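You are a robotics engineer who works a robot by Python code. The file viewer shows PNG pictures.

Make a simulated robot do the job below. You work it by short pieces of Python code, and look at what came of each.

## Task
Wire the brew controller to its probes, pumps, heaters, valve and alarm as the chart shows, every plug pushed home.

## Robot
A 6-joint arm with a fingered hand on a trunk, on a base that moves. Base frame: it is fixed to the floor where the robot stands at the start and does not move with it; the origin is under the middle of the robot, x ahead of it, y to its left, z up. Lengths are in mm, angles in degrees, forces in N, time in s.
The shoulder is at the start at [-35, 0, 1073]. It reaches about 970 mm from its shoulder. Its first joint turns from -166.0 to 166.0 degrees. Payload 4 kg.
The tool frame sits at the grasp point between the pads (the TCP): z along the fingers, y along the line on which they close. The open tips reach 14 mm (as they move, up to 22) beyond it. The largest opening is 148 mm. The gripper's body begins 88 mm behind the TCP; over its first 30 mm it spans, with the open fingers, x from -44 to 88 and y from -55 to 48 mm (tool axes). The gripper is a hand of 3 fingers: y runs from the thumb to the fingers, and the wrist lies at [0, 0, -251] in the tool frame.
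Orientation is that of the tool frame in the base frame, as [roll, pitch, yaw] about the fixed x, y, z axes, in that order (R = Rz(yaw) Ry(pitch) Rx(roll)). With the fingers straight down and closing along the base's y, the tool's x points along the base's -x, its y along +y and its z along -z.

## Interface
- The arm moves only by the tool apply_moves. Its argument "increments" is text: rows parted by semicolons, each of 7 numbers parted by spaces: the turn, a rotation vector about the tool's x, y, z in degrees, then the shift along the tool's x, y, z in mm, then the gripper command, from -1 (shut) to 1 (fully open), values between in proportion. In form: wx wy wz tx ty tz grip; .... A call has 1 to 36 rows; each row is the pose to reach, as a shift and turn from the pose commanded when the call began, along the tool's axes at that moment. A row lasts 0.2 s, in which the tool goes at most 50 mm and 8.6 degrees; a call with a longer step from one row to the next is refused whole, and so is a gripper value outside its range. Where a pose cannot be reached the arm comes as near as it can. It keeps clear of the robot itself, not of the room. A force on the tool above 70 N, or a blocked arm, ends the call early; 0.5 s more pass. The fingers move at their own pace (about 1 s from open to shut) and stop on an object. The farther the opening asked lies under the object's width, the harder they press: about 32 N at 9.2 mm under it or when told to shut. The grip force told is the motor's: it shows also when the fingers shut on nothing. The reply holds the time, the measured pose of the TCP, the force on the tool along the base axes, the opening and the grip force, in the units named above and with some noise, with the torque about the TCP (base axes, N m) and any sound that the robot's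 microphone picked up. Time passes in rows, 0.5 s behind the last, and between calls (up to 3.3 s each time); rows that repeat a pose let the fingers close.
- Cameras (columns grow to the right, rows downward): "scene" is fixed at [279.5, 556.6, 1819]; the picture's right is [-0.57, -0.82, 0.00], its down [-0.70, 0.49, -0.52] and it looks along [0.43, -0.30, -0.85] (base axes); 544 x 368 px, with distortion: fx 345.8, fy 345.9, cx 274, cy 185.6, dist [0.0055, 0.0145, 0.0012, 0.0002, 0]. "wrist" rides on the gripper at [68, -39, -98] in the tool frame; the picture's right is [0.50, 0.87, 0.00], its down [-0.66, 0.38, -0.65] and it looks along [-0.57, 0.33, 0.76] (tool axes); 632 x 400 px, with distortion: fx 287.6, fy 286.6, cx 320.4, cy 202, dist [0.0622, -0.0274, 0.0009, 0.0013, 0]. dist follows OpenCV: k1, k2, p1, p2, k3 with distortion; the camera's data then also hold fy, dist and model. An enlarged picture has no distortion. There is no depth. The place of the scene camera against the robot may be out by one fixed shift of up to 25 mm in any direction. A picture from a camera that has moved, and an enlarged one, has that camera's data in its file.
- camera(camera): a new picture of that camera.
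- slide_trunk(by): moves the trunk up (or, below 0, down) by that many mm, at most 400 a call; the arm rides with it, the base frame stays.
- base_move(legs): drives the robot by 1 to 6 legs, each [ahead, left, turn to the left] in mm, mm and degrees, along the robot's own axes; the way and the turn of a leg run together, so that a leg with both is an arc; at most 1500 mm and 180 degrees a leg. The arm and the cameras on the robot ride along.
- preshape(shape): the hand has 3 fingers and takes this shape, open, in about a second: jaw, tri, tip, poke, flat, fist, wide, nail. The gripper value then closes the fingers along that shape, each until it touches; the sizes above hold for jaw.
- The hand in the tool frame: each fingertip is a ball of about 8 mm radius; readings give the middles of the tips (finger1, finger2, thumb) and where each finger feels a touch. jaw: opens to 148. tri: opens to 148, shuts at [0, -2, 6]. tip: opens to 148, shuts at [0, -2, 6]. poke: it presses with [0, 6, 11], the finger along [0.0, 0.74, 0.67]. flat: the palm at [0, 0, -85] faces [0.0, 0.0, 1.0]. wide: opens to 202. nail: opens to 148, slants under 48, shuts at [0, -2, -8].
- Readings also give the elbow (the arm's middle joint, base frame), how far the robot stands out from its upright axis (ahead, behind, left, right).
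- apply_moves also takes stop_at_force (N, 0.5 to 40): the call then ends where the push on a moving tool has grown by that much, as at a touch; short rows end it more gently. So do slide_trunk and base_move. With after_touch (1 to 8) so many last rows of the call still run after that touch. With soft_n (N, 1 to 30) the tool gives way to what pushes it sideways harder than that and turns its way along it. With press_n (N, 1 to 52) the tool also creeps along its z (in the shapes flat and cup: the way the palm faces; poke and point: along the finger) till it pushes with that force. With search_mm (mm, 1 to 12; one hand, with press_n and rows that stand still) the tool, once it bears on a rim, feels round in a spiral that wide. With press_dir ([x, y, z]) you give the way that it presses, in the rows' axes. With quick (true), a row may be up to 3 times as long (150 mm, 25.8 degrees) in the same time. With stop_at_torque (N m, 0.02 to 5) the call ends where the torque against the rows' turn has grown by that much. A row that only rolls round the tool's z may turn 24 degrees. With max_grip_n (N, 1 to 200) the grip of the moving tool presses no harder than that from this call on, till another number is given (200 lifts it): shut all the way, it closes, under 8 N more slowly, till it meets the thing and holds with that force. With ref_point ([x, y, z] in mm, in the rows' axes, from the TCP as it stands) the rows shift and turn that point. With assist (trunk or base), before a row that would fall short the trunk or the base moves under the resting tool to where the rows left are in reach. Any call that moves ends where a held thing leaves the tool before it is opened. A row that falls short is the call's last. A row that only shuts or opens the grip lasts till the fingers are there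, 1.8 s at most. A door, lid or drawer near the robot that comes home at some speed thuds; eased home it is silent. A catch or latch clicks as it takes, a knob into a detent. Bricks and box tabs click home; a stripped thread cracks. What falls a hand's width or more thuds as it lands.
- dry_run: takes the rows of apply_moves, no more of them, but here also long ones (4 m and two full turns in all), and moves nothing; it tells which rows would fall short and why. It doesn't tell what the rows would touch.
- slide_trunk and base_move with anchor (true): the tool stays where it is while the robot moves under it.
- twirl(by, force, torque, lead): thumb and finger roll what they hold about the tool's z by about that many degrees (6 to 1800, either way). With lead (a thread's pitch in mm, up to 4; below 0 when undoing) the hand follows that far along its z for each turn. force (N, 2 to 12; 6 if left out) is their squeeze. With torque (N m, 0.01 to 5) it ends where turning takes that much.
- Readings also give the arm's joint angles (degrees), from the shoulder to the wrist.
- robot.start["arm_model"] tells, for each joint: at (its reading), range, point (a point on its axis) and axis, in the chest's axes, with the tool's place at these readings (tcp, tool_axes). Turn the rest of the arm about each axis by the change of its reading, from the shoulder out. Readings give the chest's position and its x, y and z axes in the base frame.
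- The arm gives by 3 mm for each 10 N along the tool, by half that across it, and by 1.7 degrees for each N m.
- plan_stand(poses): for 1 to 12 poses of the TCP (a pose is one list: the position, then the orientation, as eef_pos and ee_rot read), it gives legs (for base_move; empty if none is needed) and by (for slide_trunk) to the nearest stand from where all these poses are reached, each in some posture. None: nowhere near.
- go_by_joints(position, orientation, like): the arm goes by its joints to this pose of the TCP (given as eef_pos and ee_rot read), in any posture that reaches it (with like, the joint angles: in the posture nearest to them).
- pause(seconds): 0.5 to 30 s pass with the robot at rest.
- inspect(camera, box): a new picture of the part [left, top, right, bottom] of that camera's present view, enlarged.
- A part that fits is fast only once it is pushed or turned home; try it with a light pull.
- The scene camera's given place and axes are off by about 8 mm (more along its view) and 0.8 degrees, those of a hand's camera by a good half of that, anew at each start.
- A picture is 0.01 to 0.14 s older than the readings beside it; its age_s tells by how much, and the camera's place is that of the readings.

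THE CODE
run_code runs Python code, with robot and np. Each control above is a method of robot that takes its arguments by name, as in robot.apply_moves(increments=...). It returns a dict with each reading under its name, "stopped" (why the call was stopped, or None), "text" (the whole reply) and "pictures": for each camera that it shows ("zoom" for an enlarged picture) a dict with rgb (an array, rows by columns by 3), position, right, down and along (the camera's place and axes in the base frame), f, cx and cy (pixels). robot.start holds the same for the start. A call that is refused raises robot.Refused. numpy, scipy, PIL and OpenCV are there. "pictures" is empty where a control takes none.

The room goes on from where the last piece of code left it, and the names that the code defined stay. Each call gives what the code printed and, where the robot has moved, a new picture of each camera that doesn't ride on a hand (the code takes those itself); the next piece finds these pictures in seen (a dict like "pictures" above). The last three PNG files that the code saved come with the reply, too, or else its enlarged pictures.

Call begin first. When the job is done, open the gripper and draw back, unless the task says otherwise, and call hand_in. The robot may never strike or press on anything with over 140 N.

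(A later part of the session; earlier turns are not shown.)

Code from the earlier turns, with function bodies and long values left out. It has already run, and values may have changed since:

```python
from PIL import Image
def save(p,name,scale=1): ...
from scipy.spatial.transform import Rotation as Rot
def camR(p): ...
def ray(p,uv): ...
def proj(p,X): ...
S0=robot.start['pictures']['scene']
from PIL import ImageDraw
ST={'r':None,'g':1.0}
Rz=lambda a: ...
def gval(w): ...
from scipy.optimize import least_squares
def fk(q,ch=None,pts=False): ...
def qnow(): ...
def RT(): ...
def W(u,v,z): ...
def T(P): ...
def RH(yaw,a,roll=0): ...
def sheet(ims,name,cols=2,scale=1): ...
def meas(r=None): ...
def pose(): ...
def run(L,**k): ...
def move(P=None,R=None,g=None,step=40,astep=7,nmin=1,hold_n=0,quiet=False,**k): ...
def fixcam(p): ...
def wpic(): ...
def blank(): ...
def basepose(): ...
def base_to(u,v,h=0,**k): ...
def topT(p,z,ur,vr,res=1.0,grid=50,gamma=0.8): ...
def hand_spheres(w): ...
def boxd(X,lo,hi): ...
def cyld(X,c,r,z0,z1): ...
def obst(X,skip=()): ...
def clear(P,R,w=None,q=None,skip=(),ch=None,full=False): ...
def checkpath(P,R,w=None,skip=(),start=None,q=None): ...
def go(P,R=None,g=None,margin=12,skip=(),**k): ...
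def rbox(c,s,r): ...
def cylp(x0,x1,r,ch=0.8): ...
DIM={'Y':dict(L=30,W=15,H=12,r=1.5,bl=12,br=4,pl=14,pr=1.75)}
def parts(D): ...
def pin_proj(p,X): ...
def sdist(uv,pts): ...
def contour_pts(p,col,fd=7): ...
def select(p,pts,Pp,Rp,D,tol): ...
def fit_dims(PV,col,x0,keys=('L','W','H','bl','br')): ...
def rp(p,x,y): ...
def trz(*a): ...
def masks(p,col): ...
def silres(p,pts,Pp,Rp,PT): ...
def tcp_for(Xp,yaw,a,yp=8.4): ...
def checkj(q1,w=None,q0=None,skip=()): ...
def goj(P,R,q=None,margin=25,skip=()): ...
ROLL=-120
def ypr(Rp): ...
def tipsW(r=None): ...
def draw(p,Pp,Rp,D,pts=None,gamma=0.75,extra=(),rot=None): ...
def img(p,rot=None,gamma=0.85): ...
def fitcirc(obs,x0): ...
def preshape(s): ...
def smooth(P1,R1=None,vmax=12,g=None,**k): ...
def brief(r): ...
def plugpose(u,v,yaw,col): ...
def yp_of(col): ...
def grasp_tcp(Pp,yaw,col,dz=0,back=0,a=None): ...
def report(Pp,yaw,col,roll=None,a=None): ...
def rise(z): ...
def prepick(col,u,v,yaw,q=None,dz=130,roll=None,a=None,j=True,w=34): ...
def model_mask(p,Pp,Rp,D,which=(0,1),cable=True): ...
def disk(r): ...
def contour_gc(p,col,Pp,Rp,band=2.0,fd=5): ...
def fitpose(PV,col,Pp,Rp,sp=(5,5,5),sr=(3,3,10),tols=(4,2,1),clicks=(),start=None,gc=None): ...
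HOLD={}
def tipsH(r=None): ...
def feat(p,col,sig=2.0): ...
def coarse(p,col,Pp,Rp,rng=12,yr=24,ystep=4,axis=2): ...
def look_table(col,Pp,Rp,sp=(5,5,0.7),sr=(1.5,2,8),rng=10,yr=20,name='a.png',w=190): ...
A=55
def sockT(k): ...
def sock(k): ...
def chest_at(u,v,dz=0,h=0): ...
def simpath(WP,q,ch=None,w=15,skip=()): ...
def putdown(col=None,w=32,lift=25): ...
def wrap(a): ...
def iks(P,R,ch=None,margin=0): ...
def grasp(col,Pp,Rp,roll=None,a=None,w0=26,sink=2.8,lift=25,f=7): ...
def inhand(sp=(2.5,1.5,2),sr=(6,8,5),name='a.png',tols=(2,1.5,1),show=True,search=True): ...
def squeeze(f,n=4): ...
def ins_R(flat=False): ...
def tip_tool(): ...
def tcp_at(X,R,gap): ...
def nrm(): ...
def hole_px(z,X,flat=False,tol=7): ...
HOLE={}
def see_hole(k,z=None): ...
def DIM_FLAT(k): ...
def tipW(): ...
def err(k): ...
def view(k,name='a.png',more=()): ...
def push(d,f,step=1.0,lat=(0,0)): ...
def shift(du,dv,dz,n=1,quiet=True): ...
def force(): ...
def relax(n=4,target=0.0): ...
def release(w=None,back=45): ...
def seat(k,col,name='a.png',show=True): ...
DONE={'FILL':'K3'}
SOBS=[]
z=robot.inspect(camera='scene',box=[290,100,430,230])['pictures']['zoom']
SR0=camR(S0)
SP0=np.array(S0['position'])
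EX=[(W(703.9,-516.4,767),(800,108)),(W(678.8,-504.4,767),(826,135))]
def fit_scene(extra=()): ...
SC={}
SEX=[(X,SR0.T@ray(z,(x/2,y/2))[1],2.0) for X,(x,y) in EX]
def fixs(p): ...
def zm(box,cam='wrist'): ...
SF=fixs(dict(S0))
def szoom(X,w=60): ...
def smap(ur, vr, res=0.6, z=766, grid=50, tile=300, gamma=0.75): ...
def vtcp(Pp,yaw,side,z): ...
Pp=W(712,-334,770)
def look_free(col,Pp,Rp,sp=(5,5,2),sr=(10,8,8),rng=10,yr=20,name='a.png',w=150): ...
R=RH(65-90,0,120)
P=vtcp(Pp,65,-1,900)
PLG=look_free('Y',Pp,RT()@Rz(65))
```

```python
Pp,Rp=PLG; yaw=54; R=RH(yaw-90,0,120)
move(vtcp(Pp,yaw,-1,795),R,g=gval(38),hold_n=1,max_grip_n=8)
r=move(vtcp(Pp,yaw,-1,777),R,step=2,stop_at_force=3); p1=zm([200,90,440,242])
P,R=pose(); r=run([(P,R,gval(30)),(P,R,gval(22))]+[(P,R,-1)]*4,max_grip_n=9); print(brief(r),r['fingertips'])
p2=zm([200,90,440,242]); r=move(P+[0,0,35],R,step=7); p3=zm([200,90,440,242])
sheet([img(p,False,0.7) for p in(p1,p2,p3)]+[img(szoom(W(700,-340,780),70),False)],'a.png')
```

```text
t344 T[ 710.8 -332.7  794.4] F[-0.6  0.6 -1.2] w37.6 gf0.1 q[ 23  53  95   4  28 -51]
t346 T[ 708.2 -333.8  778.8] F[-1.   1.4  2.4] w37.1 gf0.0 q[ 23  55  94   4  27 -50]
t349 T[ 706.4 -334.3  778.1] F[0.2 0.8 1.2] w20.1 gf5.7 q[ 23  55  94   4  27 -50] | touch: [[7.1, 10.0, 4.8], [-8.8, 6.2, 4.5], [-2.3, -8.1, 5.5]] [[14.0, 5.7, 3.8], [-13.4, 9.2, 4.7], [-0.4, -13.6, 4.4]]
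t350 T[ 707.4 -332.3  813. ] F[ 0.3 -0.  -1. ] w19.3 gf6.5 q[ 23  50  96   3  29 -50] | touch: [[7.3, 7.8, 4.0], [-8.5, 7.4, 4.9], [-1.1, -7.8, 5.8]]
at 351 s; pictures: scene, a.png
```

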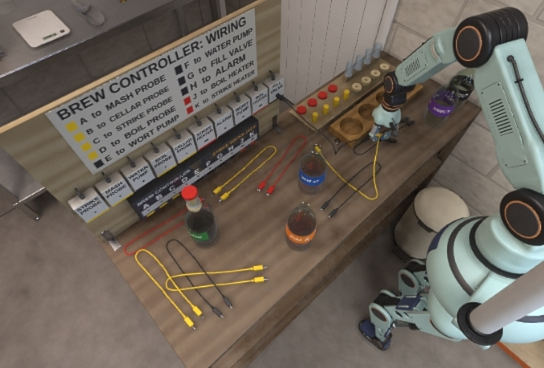

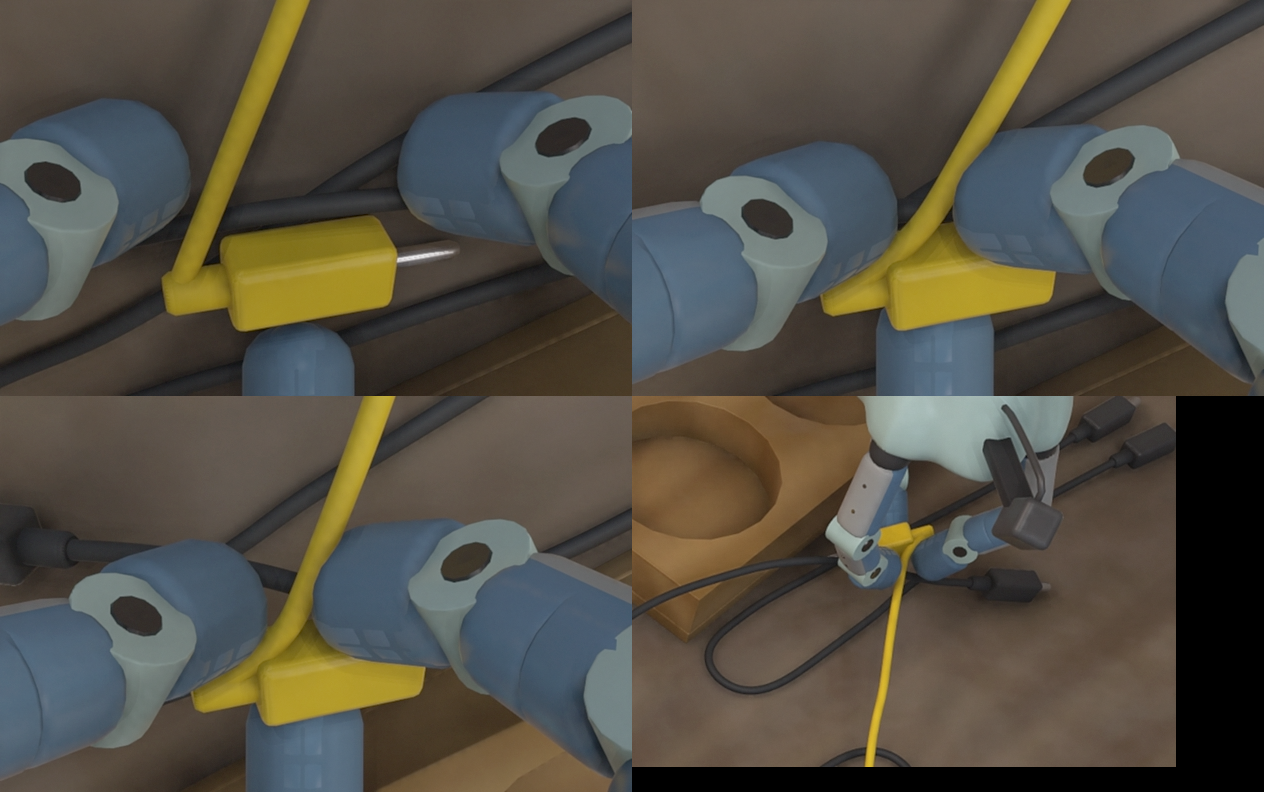

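```python
go(W(660,-345,860),RH(54-90-40,0,120),step=20)
go(W(595,-400,840),RH(54-90-135,0,120),step=20)
P,R=pose(); go(W(595,-405,795),R,step=15)
r=move(W(595,-405,770),R,step=2,stop_at_force=2.5)
P,R=pose(); run([(P,R,gval(26)),(P,R,gval(36)),(P+[0,0,2],R,gval(44)),(P+[0,0,2],R,gval(44))]); move(P+[0,0,50],R,step=12)
p=wpic(); go(W(620,-330,1000),R); 
sheet([img(p,False)],'b.png',cols=1); smap((520,800),(-600,-50),0.55).save('a.png')
```

```text
t352 T[ 658.6 -346.2  859.9] F[ 0.4 -0.2 -0.9] w19.3 gf5.9 q[ 27  41 106   6  28 -15] | touch: [[7.6, 7.6, 3.8], [-9.0, 7.7, 4.4], [-1.6, -7.9, 6.3]]
t356 T[ 595.2 -398.2  838.9] F[ 0.1 -0.5 -0.8] w16.7 gf6.0 q[ 36  42 111   7  23  69] | touch: [[7.0, 7.2, 3.7], [-8.8, 6.8, 4.8], [-1.1, -6.8, 6.5]]
t357 T[ 594.  -405.2  792. ] F[-0.7  0.1 -0.2] w16.7 gf6.0 q[ 36  49 109   8  19  67] | touch: [[5.6, 6.9, 4.0], [-8.9, 6.8, 4.4], [-1.8, -7.0, 6.1]]
t360 T[ 595.5 -406.5  774.6] F[-0.8  0.9  0.9] w17.3 gf7.6 q[ 36  51 108   9  17  66] | touch: [[6.0, 7.0, 3.7], [-9.7, 6.8, 4.8], [-1.5, -7.1, 6.1]] | stopped in row 12: force
t362 T[ 595.9 -405.8  823.7] F[-0.6  0.6 -1. ] w45.7 gf0.1 q[ 36  44 110   7  22  68]
t364 T[ 616.5 -332.  1000.7] F[0.1 0.1 0.6] w45.7 gf0.1 q[ 28  20 114   3  41  81]
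at 364 s; pictures: scene, b.png, a.png
```

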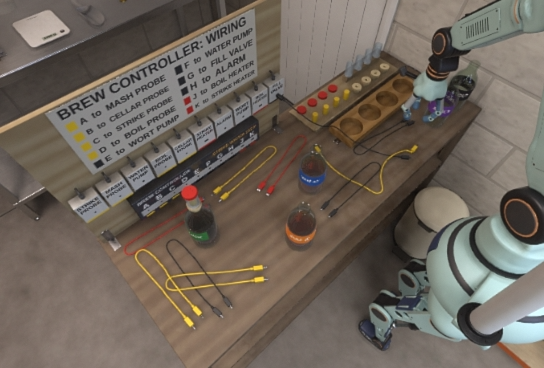

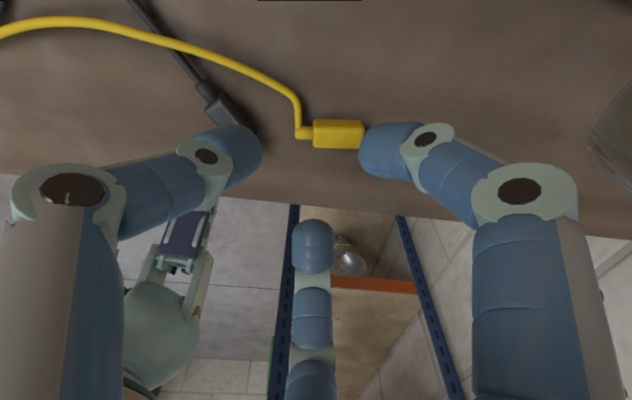

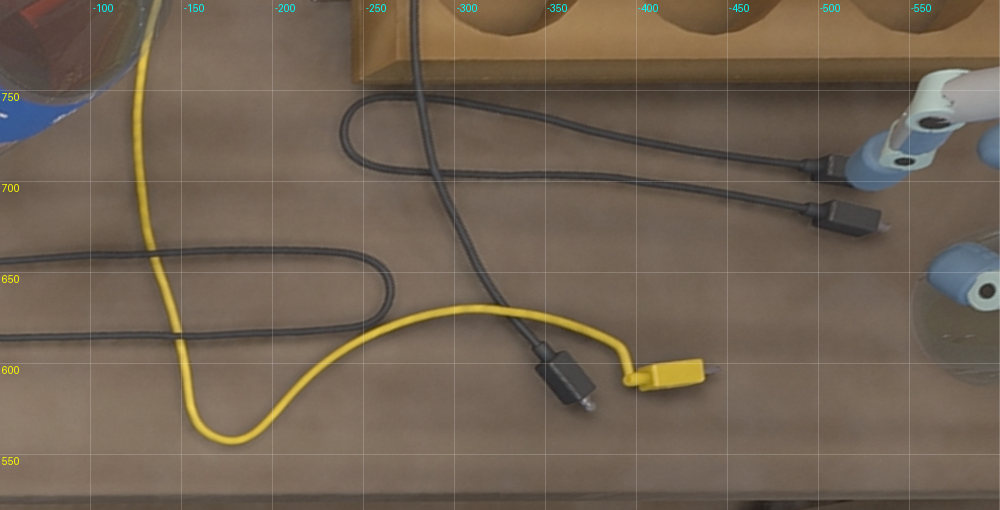

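```python
def vpre(col,u,v,yaw,side,roll,j=True,**k):
    Pp,Rp=plugpose(u,v,yaw,col); R=RH(yaw+90*side,0,roll); move(g=gval(50),hold_n=1,quiet=True); P=vtcp(Pp,yaw,side,900)
    if j: goj(P,R,[q for q in iks(P,R) if q[4]>0][0])
    else: go(P,R,quiet=True)
    go(vtcp(Pp,yaw,side,812),R); HOLD.update(side=side,vroll=roll,col=col)
    return look_free(col,Pp,Rp,**k)
def vgrasp(Pp,Rp,w=38,f=9,lift=35,zmin=771):
    side,roll=HOLD['side'],HOLD['vroll']; yaw=float(ypr(Rp)[0]); R=RH(yaw+90*side,0,roll)
    move(vtcp(Pp,yaw,side,790),R,g=gval(w),hold_n=1,max_grip_n=8,quiet=True)
    r=move(vtcp(Pp,yaw,side,zmin),R,step=2,stop_at_force=3); P,R=pose(); P=P+[0,0,0.7]
    r=run([(P,R,gval(w-8)),(P,R,gval(w-16))]+[(P,R,-1)]*4,max_grip_n=f); print(brief(r))
    HOLD['p']=R.T@(Pp-P); HOLD['R']=R.T@Rp; HOLD['M']=(RT()@Rz(yaw)).T@R
    r=move(P+[0,0,lift],R,step=7); return r
def vplace(w=44):
    P,R=pose(); r=move([P[0],P[1],768],R,step=2,stop_at_force=2.5)
    P,R=pose(); run([(P,R,gval(w-18)),(P,R,gval(w-8)),(P+[0,0,2],R,gval(w)),(P+[0,0,2],R,gval(w))]); move(P+[0,0,50],R,step=12,quiet=True)
PLG=vpre('Y',594,-422,-85,1,-120)
```

```text
goj [ 39.  35. 110.   6.  31.  11.] (99.1, 'amber') t366 T[ 589.7 -422.1  900.6] F[-0.9  0.   0.2] w51.0 gf0.1 q[ 39  35 110   6  31  11]
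t367 T[ 588.1 -423.9  811.4] F[ 0.4 -0.1  0.3] w51.0 gf0.1 q[ 39  47 108   8  21   9]
plug [ 593.61 -419.55  767.96] [-83.5  -0.    1.3] {'n': 319, 'med': 0.05, 'dx': array([-1.1,  0.5,  2.2,  1.3, -0. , -0.5]), 'sd': array([0.3, 0.2, 0.6, 0.8, 1.5, 0.5])} 0.76
at 368 s; pictures: scene, a.png
```

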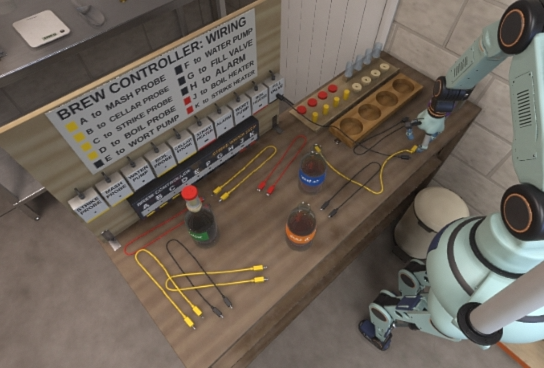

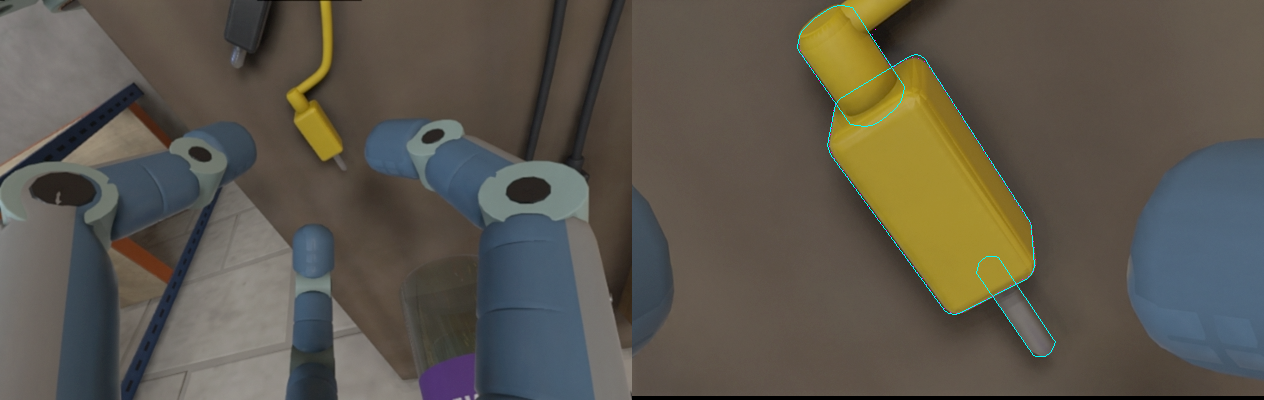

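```python
r=vgrasp(*PLG)
go(W(600,-400,900),pose()[1],step=20)
go(W(700,-230,920),RH(6.5+55,0,-120),step=20)
go(W(770,-172,830),RH(6.5+85,0,-120),step=15,margin=5)
save(szoom(W(780,-200,830),100),'b.png')
move(W(772,-172,790),step=10,stop_at_force=3)
vplace(); go(W(720,-200,1000),margin=5)
go(W(600,-300,1050))
smap((520,900),(-600,0),0.6).save('a.png')
```

```text
t371 T[ 589.3 -419.6  774.1] F[-0.2  0.1  1. ] w36.5 gf0.0 q[ 38  52 107  10  18   7] | touch: [[23.8, 11.4, 16.2], -, -] | stopped in row 10: force
t373 T[ 589.5 -419.   776.6] F[0.  0.1 0.4] w21.7 gf8.3 q[ 38  51 107  10  18   7] | touch: [[8.4, 6.6, 4.8], [-6.0, 7.7, 5.1], [0.9, -11.4, 6.6]]
t375 T[ 590.  -419.6  810.8] F[-0.1  0.8 -0.5] w21.1 gf9.5 q[ 38  47 109   8  21   8] | touch: [[8.3, 5.3, 4.9], [-6.2, 7.7, 4.5], [1.0, -11.0, 6.3]]
t376 T[ 599.6 -399.9  898.8] F[ 0.7 -0.3  0.1] w18.7 gf6.8 q[ 36  35 112   6  30  13] | touch: [[5.6, 7.0, 9.9], [-6.6, 5.8, 11.4], -]
t377 T[ 601.4 -398.2  899.2] F[ 0.3  0.2 -0.2] w18.7 gf5.7 q[ 36  35 112   6  30  12] | touch: [[5.9, 6.4, 11.9], [-7.1, 7.9, 12.0], -] | stopped in row 2: the held thing left the tool; the commanded pose is now the measured one
t382 T[ 769.3 -171.3  831.2] F[-0.7  0.6  0.7] w17.7 gf8.8 q[  5  50  92   0  34 -37] | touch: [[6.1, 5.9, 11.1], [-7.6, 7.9, 13.8], -]
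t384 T[ 772.1 -172.7  788.1] F[0.8 0.1 0.1] w17.1 gf9.0 q[  5  55  89   1  31 -37] | touch: [[5.4, 2.6, 10.8], [-5.9, 8.2, 12.7], -]
t386 T[ 771.7 -172.5  785.5] F[ 0.8 -0.4 -0.1] w17.6 gf7.4 q[  5  55  89   1  31 -37] | touch: [[6.5, 3.4, 10.6], [-7.2, 7.8, 12.6], -] | stopped in row 3: force
t390 T[ 720.  -198.4  999.7] F[ 0.4  0.2 -0.5] w42.7 gf0.1 q[  9  27 102   1  46 -40]
t392 T[ 599.4 -302.1 1049.8] F[-0.8  0.9  0. ] w42.8 gf0.0 q[ 26  12 117   3  46 -59]
at 392 s; pictures: scene, b.png, a.png
```

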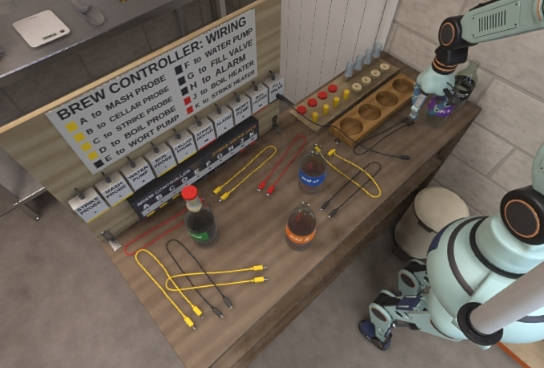

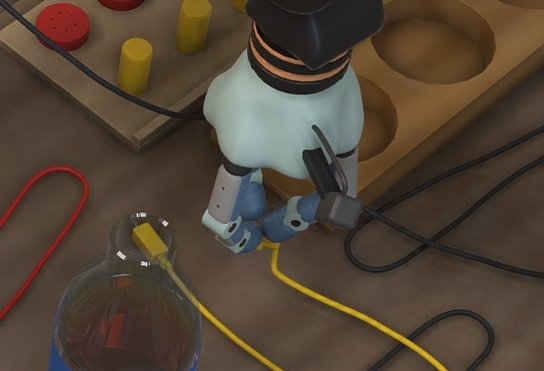

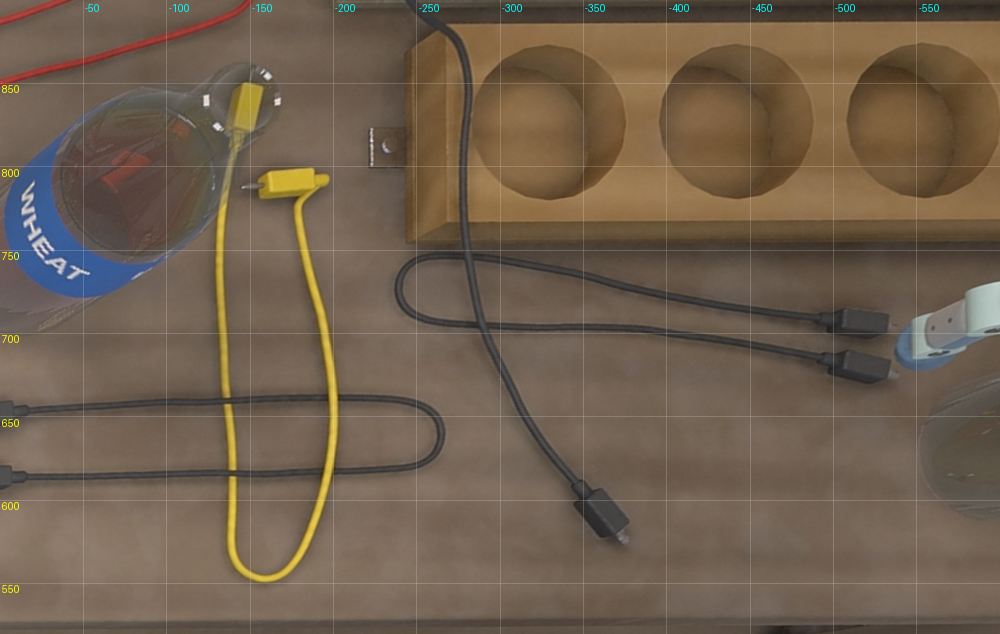

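```python
def go(P,R=None,g=None,margin=12,skip=(),**k):
    R=pose()[1] if R is None else R; w=(max(ST['g'],ST['g'] if g is None else g)+1)*74; w=max(w,14)
    c=checkpath(P,R,w,skip); now=clear(*pose(),w,qnow(),skip)[0]
    if c[0][0]<min(margin,now-1) or c[1]>1 or c[2]>32: raise Exception('unsafe path %s'%(c,))
    r=move(P,R,g,**k)
    if r['stopped'] or 'out of reach' in r['text']: raise Exception('move stopped: '+brief(r))
    return r
def report(u,v,yaw,col,roll=None,a=None,ch=None):
    roll=ROLL if roll is None else roll; a=A if a is None else a; Pp,_=plugpose(u,v,yaw,col)
    for dz,bk in((150,15),(0,0)):
        P=grasp_tcp(Pp,yaw,col,dz,bk,a); R=RH(yaw,a,roll)
        for q in iks(P,R,ch): print(dz,q.round(),clear(P,R,30,q,skip=('table',),full=True,ch=ch))
report(590,-360,-145,'K')
Pp,_=plugpose(590,-360,-145,'K'); Rg=RH(-145,A,ROLL); q=[s for s in iks(grasp_tcp(Pp,-145,'K',0,0),Rg) if s[4]<0][0]
print(simpath([(W(620,-330,950),Rg),(W(680,-200,1100),RH(-90,55,ROLL)),(W(760,-50,1120),RH(-40,55,ROLL))],q,skip=('table',)))
for bv in (0,100,200,300):
    ch=chest_at(230,bv,-40); Ri=RH(0,55,ROLL)
    for P in (W(920,177,838),W(975,177,838)): print(bv,[(q.round().tolist(),clear(P,Ri,15,q,ch=ch,full=True,skip=('panel',))) for q in iks(P,Ri,ch) if q[4]<0])
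blank()
```

```text
150 [  11.   52.   88.  -36.   82. -145.] {}
150 [ 11.  52.  88. 144. -82.  35.] {}
0 [  12.   71.   79.  -38.   73. -140.] {'rack': 43}
0 [ 12.  71.  79. 142. -73.  40.] {'rack': 43}
{'q': [[9, 51, 86, 146, -85, 34], [-16, 24, 108, 124, -75, 18], [-29, 18, 116, 100, -53, 7]], 'worst': (61.4, 'rack'), 'm5': 53, 'dq': 4, 'err': 0.0}
0 [([-19.0, 55.0, 95.0, 32.0, -33.0, 42.0], {'table': 60, 'pale': 2})]
0 [([-18.0, 60.0, 82.0, 38.0, -25.0, 34.0], {'table': 60, 'board': 25, 'pale': 43})]
100 [([-9.0, 53.0, 100.0, 14.0, -34.0, 53.0], {'table': 60, 'pale': 2})]
100 [([-8.0, 57.0, 88.0, 16.0, -26.0, 50.0], {'table': 60, 'board': 25, 'pale': 45})]
200 [([2.0, 53.0, 102.0, -4.0, -34.0, 62.0], {'table': 60, 'pale': 2})]
200 [([2.0, 57.0, 89.0, -4.0, -26.0, 63.0], {'table': 60, 'board': 25, 'pale': 47})]
300 [([14.0, 54.0, 99.0, -22.0, -33.0, 71.0], {'table': 60, 'pale': 2})]
300 [([12.0, 58.0, 86.0, -25.0, -25.0, 77.0], {'table': 60, 'board': 25, 'pale': 47})]
at 392 s; pictures: none, as the robot has not moved
```

```python
Pg=W(620,-330,1020); Rg=RH(-145,A,ROLL); q=[s for s in iks(Pg,Rg) if s[4]<0][0]; print(q,checkj(q),T(np.array([fk(qnow()+(q-qnow())*t)[0] for t in np.linspace(0,1,6)])).round())
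move(g=gval(34),hold_n=1,quiet=True)
goj(Pg,Rg,q)
PLG=prepick('K',590,-360,-145,j=False)
```

```text
[  8.82  43.37  87.23 146.02 -90.13  30.5 ] (166.8, 'amber') [[ 600. -301. 1050.]
 [ 769. -307. 1065.]
 [ 852. -376. 1097.]
 [ 825. -445. 1091.]
 [ 724. -438. 1048.]
 [ 620. -330. 1020.]]
goj [  9.  43.  87. 146. -90.  31.] (167.7, 'amber') t396 T[ 620.1 -330.1 1020.4] F[ 0.1 -0.3 -0.6] w32.8 gf0.1 q[  9  43  87 146 -90  30]
t399 T[ 602.8 -350.1  799.5] F[-0.7 -0.8 -0.8] w32.8 gf0.0 q[ 11  68  80 143 -75  40]
plug [ 591.47 -362.25  767.05] [-139.5   -1.6    1.8] {'n': 164, 'med': 0.11, 'dx': array([-0.9,  1.2,  1.4,  1.8, -1.6,  1.5]), 'sd': array([0.3, 0.3, 0.5, 1.3, 1.3, 0.8])} 0.35
at 399 s; pictures: scene, a.png
```

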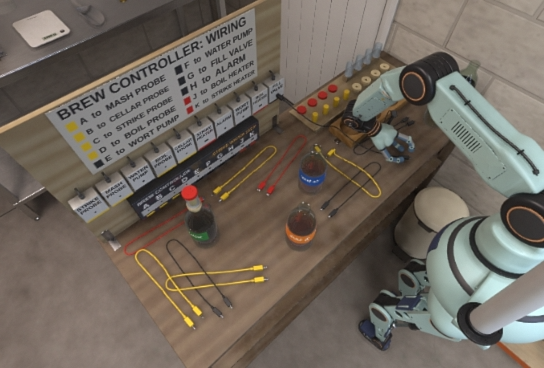

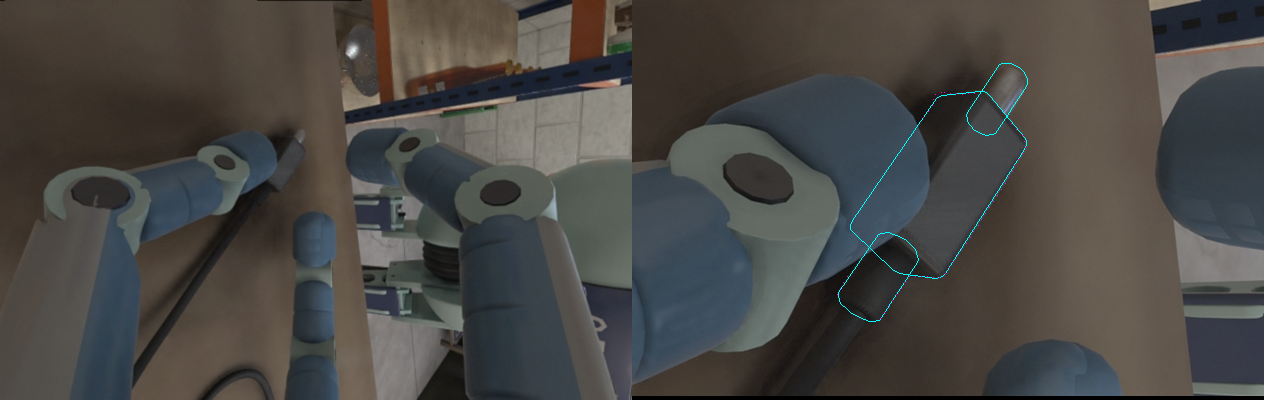

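```python
def firm(target=9.5):
    for f in (10,13,16,19,22):
        P,R=pose(); r=run([(P,R,-1)]*4,max_grip_n=f); HOLD['f']=f
        if r['grip_force']>=target or r['stopped']: break
    print('firm max',f,brief(r)); print(tipsH().round(1).tolist()); return r
if grasp('K',*PLG):
    im0=inhand(show=False); firm(); im1=inhand(show=False); sheet([im0,im1],'a.png')
```

```text
t402 T[ 595.2 -358.6  781.9] F[ 0.1 -0.2  2.1] w25.2 gf0.0 q[ 10  69  83 139 -70  41] | touch: [-, -, [-4.2, -22.0, 14.6]] | stopped in row 6: force
touch 2.8 above expected
t403 T[ 596.6 -358.6  778.6] F[-0.2  0.4  0.8] w16.6 gf6.4 q[ 10  70  83 139 -70  41] | touch: [-, [-8.1, 1.5, 4.0], [-3.2, -9.4, 4.8]]
t404 T[ 594.4 -357.5  801.6] F[-0.6 -0.8 -0.4] w14.4 gf7.3 q[ 10  66  85 139 -71  40] | touch: [-, [-8.0, 3.3, 5.4], [-1.8, -9.1, 4.9]]
[[  5.54  -0.2    3.03]
 [  0.94 -12.4   -6.86]
 [  0.29  11.84  -8.13]]
in hand: centre [  6.37   1.28 -10.72] ypr [ 1.4  1.9 -2.2] {'n': 99, 'med': 0.05, 'dx': array([ 0.5,  1.8, -0.6, -4. ,  3.5,  1.3]), 'sd': array([0.5, 0.6, 1. , 3. , 2.2, 1.5])}
firm max 10 t406 T[ 594.4 -357.6  801.5] F[-0.  -0.1 -0.7] w13.8 gf9.6 q[ 10  66  85 139 -71  40] | touch: [[-3.0, 1.9, 7.0], [-7.6, 2.5, 4.7], [-2.3, -9.2, 5.2]]
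[[-0.9, 0.5, 1.0], [2.1, -10.5, -7.5], [0.1, 11.9, -9.1]]
in hand: centre [  6.24   1.16 -11.  ] ypr [ 0.7  3.7 -3.2] {'n': 95, 'med': 0.05, 'dx': array([-0.1, -0.1, -0.3, -1. ,  1.8, -0.6]), 'sd': array([0.5, 0.5, 1. , 3. , 2.2, 1.3])}
at 406 s; pictures: scene, a.png
```

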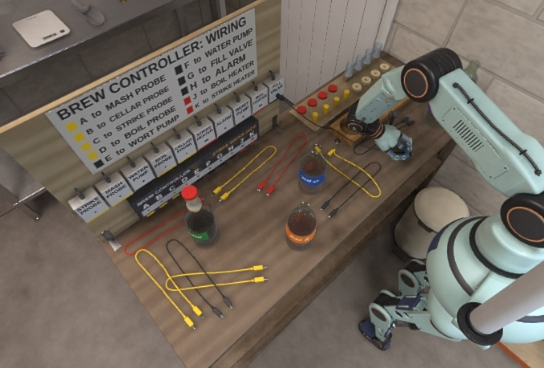

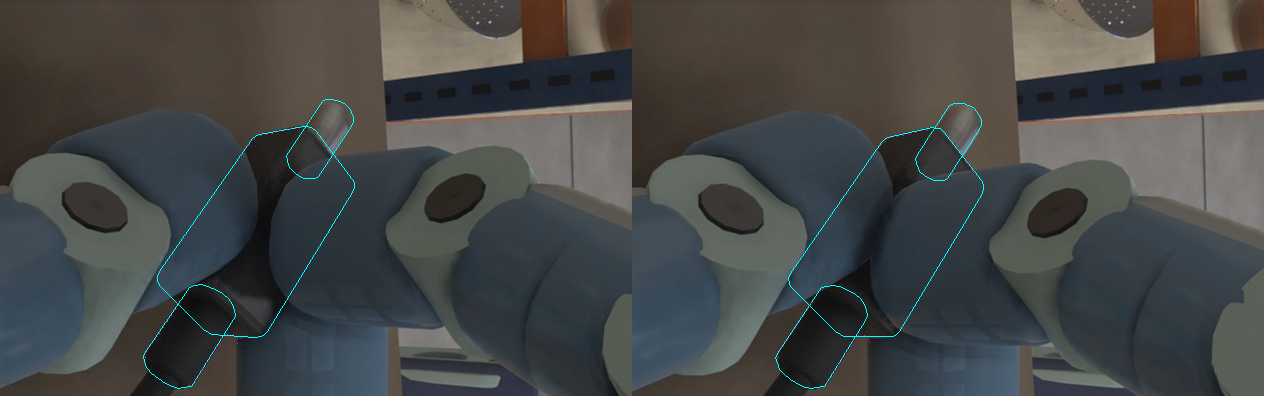

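```python
R=pose()[1]
WP=[(W(620,-320,950),R),(W(700,-220,1070),RH(-95,55,ROLL)),(W(830,-120,1090),RH(-50,55,ROLL)),(W(880,30,1070),RH(-15,55,ROLL))]
print(simpath(WP,qnow(),skip=('table',)))
for P,R in WP: go(P,R,step=25,astep=5,skip=('table',))
save(szoom(W(850,-100,850),170),'a.png',1.5)
```

```text
{'q': [[6, 49, 90, 143, -82, 34], [-13, 31, 102, 125, -76, 19], [-19, 28, 103, 103, -53, 5], [-25, 31, 103, 80, -33, 6]], 'worst': (79.7, 'rack'), 'm5': 33, 'dq': 5, 'err': 0.0}
t408 T[ 619.6 -320.5  950.4] F[-0.5 -0.  -1. ] w13.0 gf10.4 q[  6  49  90 144 -82  34] | touch: [[-3.8, 2.4, 5.8], [-7.5, 2.0, 5.4], [-1.7, -10.2, 5.4]]
t411 T[ 700.4 -219.4 1068.3] F[ 0.1 -0.5 -0.4] w12.9 gf10.5 q[-13  31 102 125 -76  19] | touch: [-, [-8.2, 2.3, 5.1], [-1.9, -11.0, 4.7]]
t413 T[ 830.  -118.4 1090.9] F[-0.  -0.1 -0.6] w12.9 gf9.7 q[-19  28 103 103 -53   5] | touch: [-, [-7.5, 1.4, 5.0], [-2.3, -10.7, 5.2]]
t415 T[ 878.8   32.4 1070.5] F[0.  0.  0.2] w12.9 gf9.7 q[-25  31 103  80 -34   5] | touch: [-, [-7.5, 2.0, 5.9], [-2.0, -10.2, 4.8]]
at 415 s; pictures: scene, a.png
```

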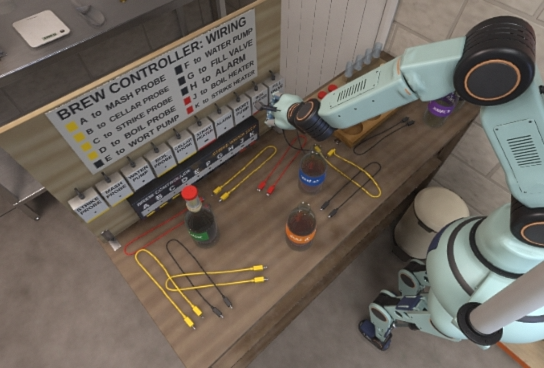

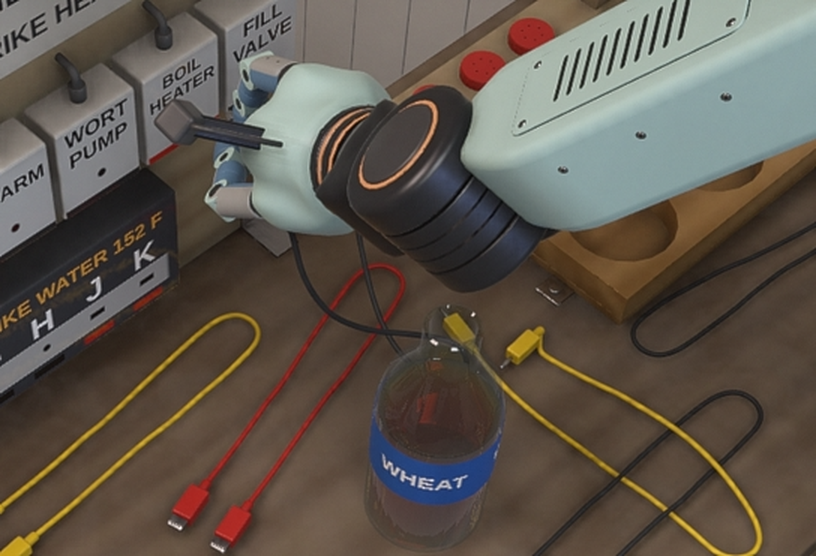

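```python
base_to(230,90,anchor=True)
inhand(show=False)
k='G'; Ri=ins_R(); Pk=tcp_at(sock(k),Ri,22)
WP=[(W(900,177,1020),Ri),(Pk+W(-8,0,80),Ri),(Pk,Ri)]; print(simpath(WP,qnow()))
for P,R in WP: go(P,R,step=25,astep=5,margin=8)
im=inhand(show=False); see_hole(k); p=wpic()
sheet([draw(p,None,None,None,extra=[sock(k)],rot=False),im],'a.png')
```

```text
base [232.   91.8  -0.1] None t420 T[ 879.3   35.8 1068.9] F[ 0.7 -0.7  0.8] w12.9 gf9.9 q[  0  25 112  37 -20  34] | touch: [-, [-8.4, 1.1, 5.1], [-1.8, -10.6, 5.3]]
in hand: centre [  7.09   1.13 -11.33] ypr [ 0.2 -0.8 -1.1] {'n': 90, 'med': 0.05, 'dx': array([ 0.9, -0. , -0.3,  2.1, -4.4, -0.6]), 'sd': array([0.6, 0.5, 1. , 3.1, 2.3, 1.4])}
{'q': [[-10, 33, 108, 23, -22, 43], [-9, 48, 99, 17, -27, 49], [-9, 60, 93, 14, -32, 52]], 'worst': (26.4, 'pale'), 'm5': 21, 'dq': 4, 'err': 0.0}
t423 T[ 899.6  178.  1018.8] F[-0.3 -0.7 -0.9] w13.6 gf10.4 q[-10  33 109  24 -23  44] | touch: [[-5.1, 2.4, 6.4], [-8.6, 2.9, 4.9], [-1.8, -9.9, 5.1]]
t424 T[934.8 174.8 920. ] F[-1.5 -0.5  0. ] w12.1 gf9.7 q[ -9  48  99  17 -27  50] | touch: [[-4.0, 3.1, 8.5], [-8.2, 2.5, 4.9], [-1.8, -9.9, 4.9]]
t426 T[942.2 175.5 840.4] F[-0.9 -1.3 -0.3] w13.3 gf10.5 q[ -9  60  92  14 -31  52] | touch: [[-4.1, 3.9, 6.8], [-8.0, 1.6, 5.2], [-1.4, -10.1, 5.0]]
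in hand: centre [  7.04   0.87 -11.36] ypr [-0.5 -0.3 -4.5] {'n': 89, 'med': 0.06, 'dx': array([-0.1, -0.3, -0. , -3.4,  0.5, -0.7]), 'sd': array([0.5, 0.5, 1. , 2.8, 2.2, 1.3])}
hole G [ 0.   -0.47  0.08] area 22.1
at 426 s; pictures: scene, a.png
```

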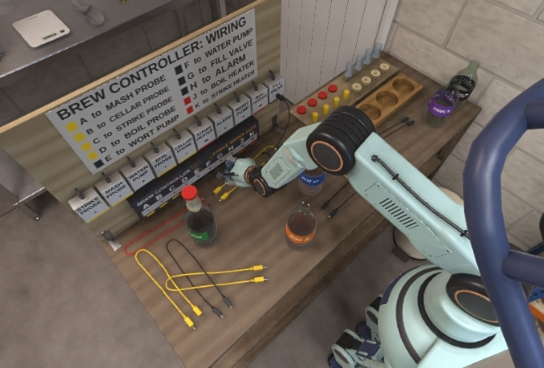

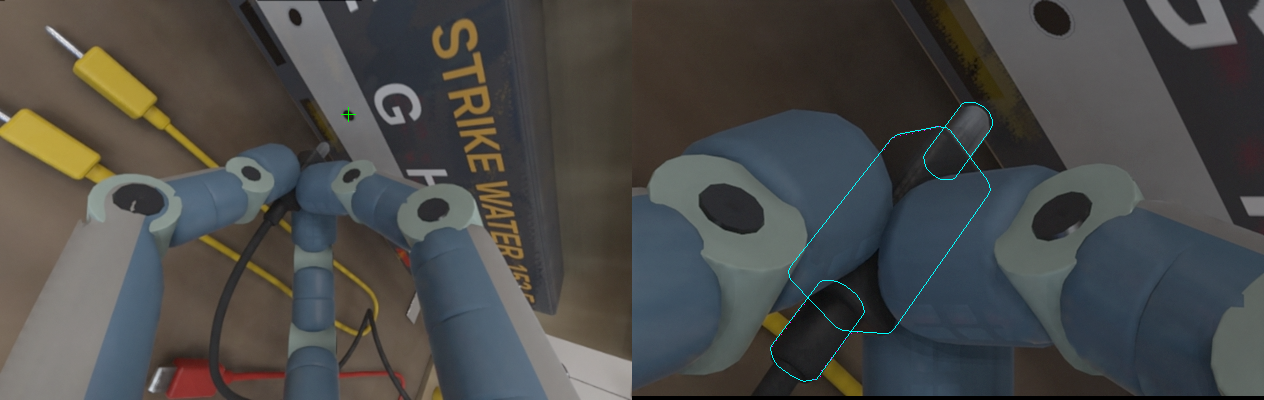

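```python
def aim(k,gap=9,reorient=True):
    Ri=ins_R(DIM_FLAT(k)) if reorient else pose()[1]
    move(tcp_at(HOLE[k],Ri,gap),Ri,step=10,astep=3,quiet=True,hold_n=1); im=inhand(show=False,search=False,sp=(1,0.7,0.7),sr=(3,2,1.5))
    see_hole(k); e=err(k); print('aim err',e); AIM['ims']=view(k,None)
    shift(e[0]-7,e[1],e[2]); return e
AIM={}
def depth(k):
    P,R=meas(); return float((P+R@tip_tool()-HOLE[k])@nrm())
def drive(k,fmax=14,first=True):
    pl=DIM[HOLD['col']]['pl']; snap_=False; log=[]
    if first:
        r=push(7+pl-3,2.5); log.append('touch d%.1f'%depth(k)); AIM['touch']=view(k,None)[0]; snap_='snap' in r['text']
    for i in range(14):
        r=shift(1.8,0,0,n=2); f=force(); d=depth(k); snap_|=('heard' in r['text']); log.append('d%.1f F%.1f/%.1f/%.1f%s'%(d,-f[0],f[1],f[2],' '+r['text'].split('heard')[1].split('\n')[0] if 'heard' in r['text'] else ''))
        if r['stopped']: log.append(str(r['stopped'])); break
        if not snap_ and d<1.5+0.12*(-f[0]) and -f[0]>5.5: log.append('BLOCKED'); break
        if snap_ and -f[0]>11.5: break
        if -f[0]>fmax: break
        if np.hypot(f[1],f[2])>2 and d>2: shift(0,*np.clip(f[1:]*0.25,-1,1),n=0)
    print(' ; '.join(log)); return snap_
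def finish(k,name='a.png'):
    relax(); f=relax(target=2.3); print('pull',f.round(1),'depth %.1f'%depth(k)); relax(2); release(); DONE[k]=HOLD['col']
    ims=seat(k,HOLD['col'],show=False); sheet([AIM['ims'][1],AIM['touch']]+ims,name)
aim(k)
if drive(k): finish(k)
else: view(k,more=[AIM['ims'][1],AIM['touch']])
```

```text
in hand: centre [  7.15   1.05 -11.27] ypr [ 0.1 -0.6 -5.7] {'n': 82, 'med': 0.07, 'dx': array([ 0.1,  0.2,  0.1, -1.1, -0.3,  0.6]), 'sd': array([0.3, 0.3, 0.6, 2. , 1.4, 0.7])}
hole G [-0.    0.23 -0.25] area 20.3
aim err [ 8.97  0.45 -0.77]
t431 T[965.1 175.3 841.8] F[-0.5  0.4  0. ] w13.4 gf9.3 q[ -8  61  87  14 -29  52] | touch: [[-5.9, 3.9, 7.6], [-8.2, 2.8, 5.1], [-2.0, -10.6, 4.2]] | stopped in row 11: force
touch d0.8 ; d1.3 F2.7/-0.0/-0.1 ; d2.7 F4.2/-0.1/0.5 ; d4.0 F6.0/0.0/1.1 ; d5.2 F7.8/-0.1/1.3 ; d7.0 F9.5/0.2/1.3 ; d9.3 F8.6/-0.6/0.8 : snap ; d10.0 F9.2/-0.8/1.5 ; d10.4 F10.8/-0.3/1.0 ; d12.0 F13.7/-1.2/0.7
pull [ 3.  -0.1 -0.1] depth 9.4
t451 T[939.7 177.  869.9] F[-0.6 -0.1  0. ] w29.4 gf0.1 q[ -9  55  96  14 -31  52]
seat gap 0.6 [ 1.3  1.  -0.4] {'n': 234, 'med': 0.09, 'dx': array([-0.6, -0.7,  0.7, -0.4,  1. ,  1. ]), 'sd': array([0.4, 0.3, 0.5, 1.2, 1. , 0.5])}
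at 452 s; pictures: scene, a.png
```

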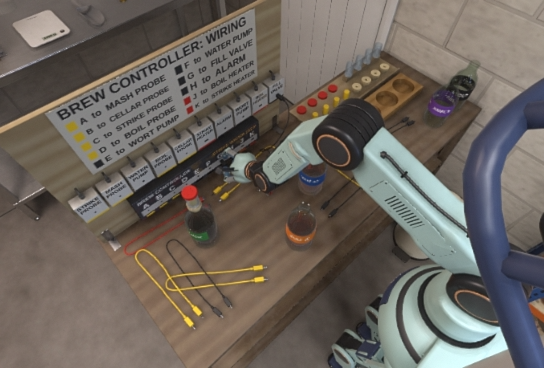

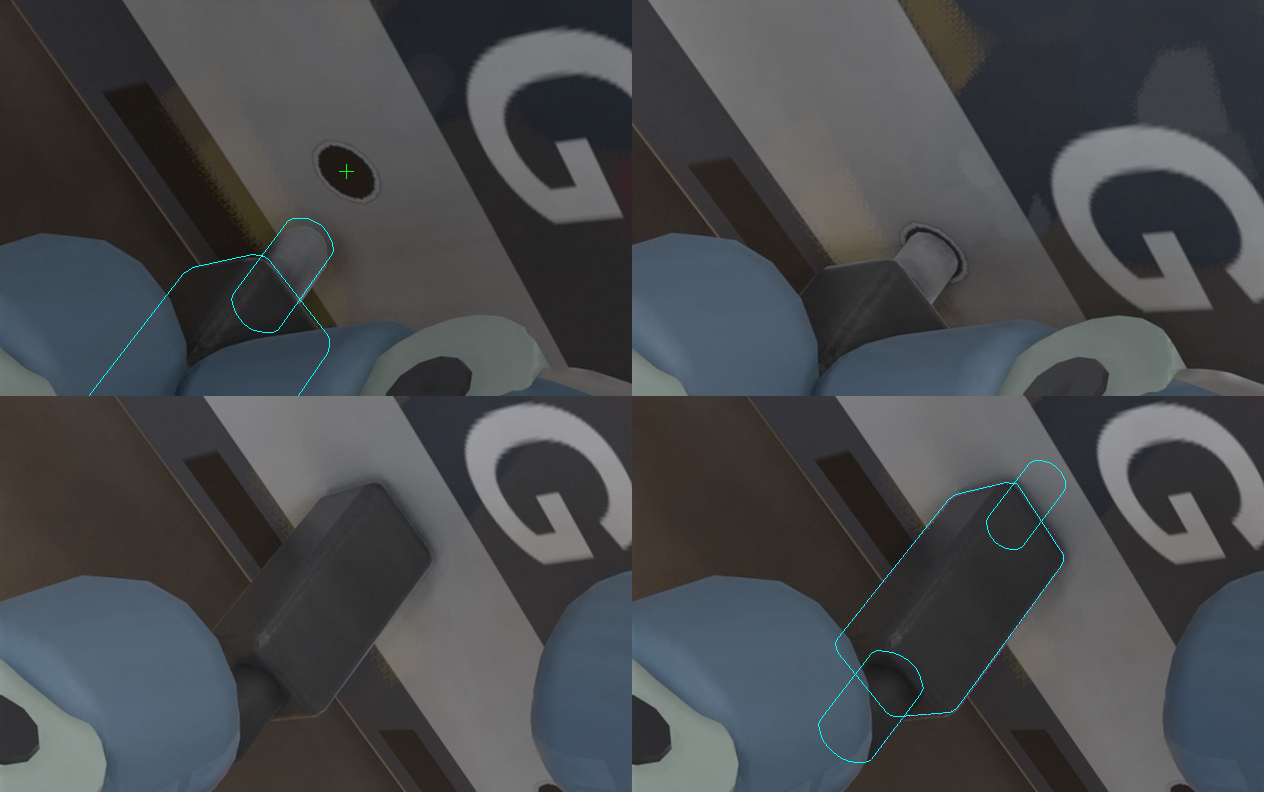

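```python
P,R=pose(); go(P+W(-25,0,90),R,margin=5); go(W(860,150,1100),R)
go(W(640,-130,1230),RH(-25,55,ROLL))
smap((520,1020),(-600,640),0.85).save('a.png')
```

```text
t453 T[915.2 175.3 961.3] F[ 0.   0.1 -0.9] w29.4 gf0.1 q[ -9  42 105  16 -27  50]
t454 T[ 857.7  150.3 1100. ] F[-0.7  0.3  0.3] w29.4 gf0.2 q[ -7  19 116  21 -16  43]
Traceback (most recent call last):
  File "code91", line 3, in <module>
    go(W(640,-130,1230),RH(-25,55,ROLL))
    ~~^^^^^^^^^^^^^^^^^^^^^^^^^^^^^^^^^^
  File "code85", line 5, in go
    if c[0][0]<min(margin,now-1) or c[1]>1 or c[2]>32: raise Exception('unsafe path %s'%(c,))
                                                       ^^^^^^^^^^^^^^^^^^^^^^^^^^^^^^^^^^^^^^
Exception: unsafe path ((152.8, 'panel'), 0.0, 33, array([ 33., -16., 136., -97.,  -8., 155.]))
at 454 s; pictures: scene
```

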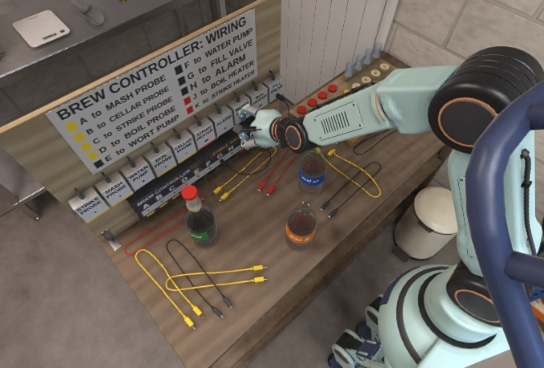

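```python
def stow(v=None,u=560,z=1150):
    u0,v0,h=basepose(); v=v0-380 if v is None else v; P=W(u,v,z); R=RH(0,0,-120); S=[q for q in iks(P,R) if q[4]>0]
    return goj(P,R,S[0])
stow()
smap((520,1020),(-600,640),0.85).save('a.png')
```

```text
goj [50. 19. 90.  4. 68.  8.] (107.5, 'wheat') t456 T[ 560.  -288.5 1151.2] F[-0.1 -0.6 -0.2] w29.3 gf0.1 q[50 19 90  4 68  8]
at 456 s; pictures: scene, a.png
```

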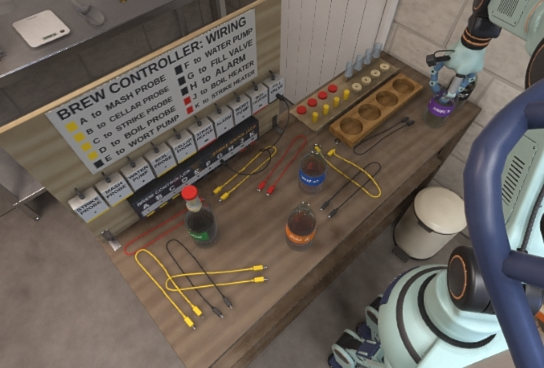

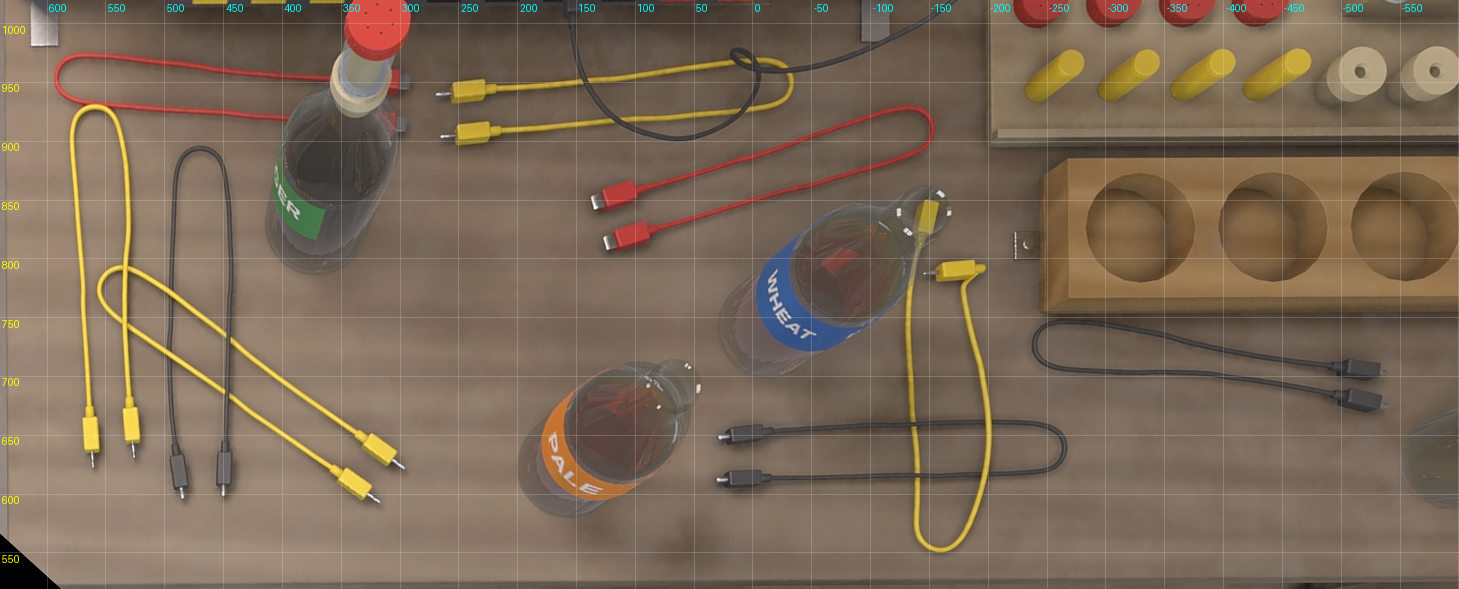

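```python
go(W(560,-60,1150))
base_to(230,-125)
report(679,-514,-103,'K')
def hi_pose(u,v,z,yaw,roll=None,a=None):
    P=W(u,v,z); R=RH(yaw,A if a is None else a,ROLL if roll is None else roll); S=[s for s in iks(P,R) if s[4]<0 or abs(s[3])<60]; S.sort(key=lambda s:s[4]); return goj(P,R,S[0])
move(g=gval(34),hold_n=1,quiet=True)
hi_pose(660,-400,1060,-103)
PLG=prepick('K',679,-514,-103,j=False)
```

```text
t458 T[ 558.7  -58.1 1150.2] F[-0.4 -0.1  0.5] w29.3 gf0.1 q[ 25  -3 117   2  61  34]
base [ 228.7 -121.1    0.1] None t461 T[ 558.8 -275.8 1149.6] F[-0.4  0.6  0.1] w29.3 gf0.0 q[ 26  -2 117   2  61  33]
150 [ 18.  50.  94. 107. -57.  22.] {}
150 [  18.   50.   94.  -73.   57. -158.] {}
0 [ 19.  70.  83. 101. -54.  32.] {'rack': 10, 'amber': 39}
0 [  19.   70.   83.  -79.   54. -148.] {'rack': 10, 'amber': 39}
goj [  9.  30. 106. 117. -66.  16.] (189.9, 'amber') t465 T[ 659.2 -399.8 1060.5] F[-0.8  0.2 -0.9] w34.2 gf0.1 q[  9  30 106 117 -66  16]
t468 T[ 682.9 -497.1  798.7] F[-0.  -0.4 -0.4] w34.2 gf0.0 q[ 18  67  85 102 -55  31]
plug [ 678.4  -518.91  765.71] [-103.1   -0.2    0.3] {'n': 129, 'med': 0.06, 'dx': array([-0.3, -0.1,  0. ,  0.3, -0.2, -0.1]), 'sd': array([0.4, 0.3, 0.6, 1.2, 1.1, 0.6])} 0.42
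at 469 s; pictures: scene, a.png
```

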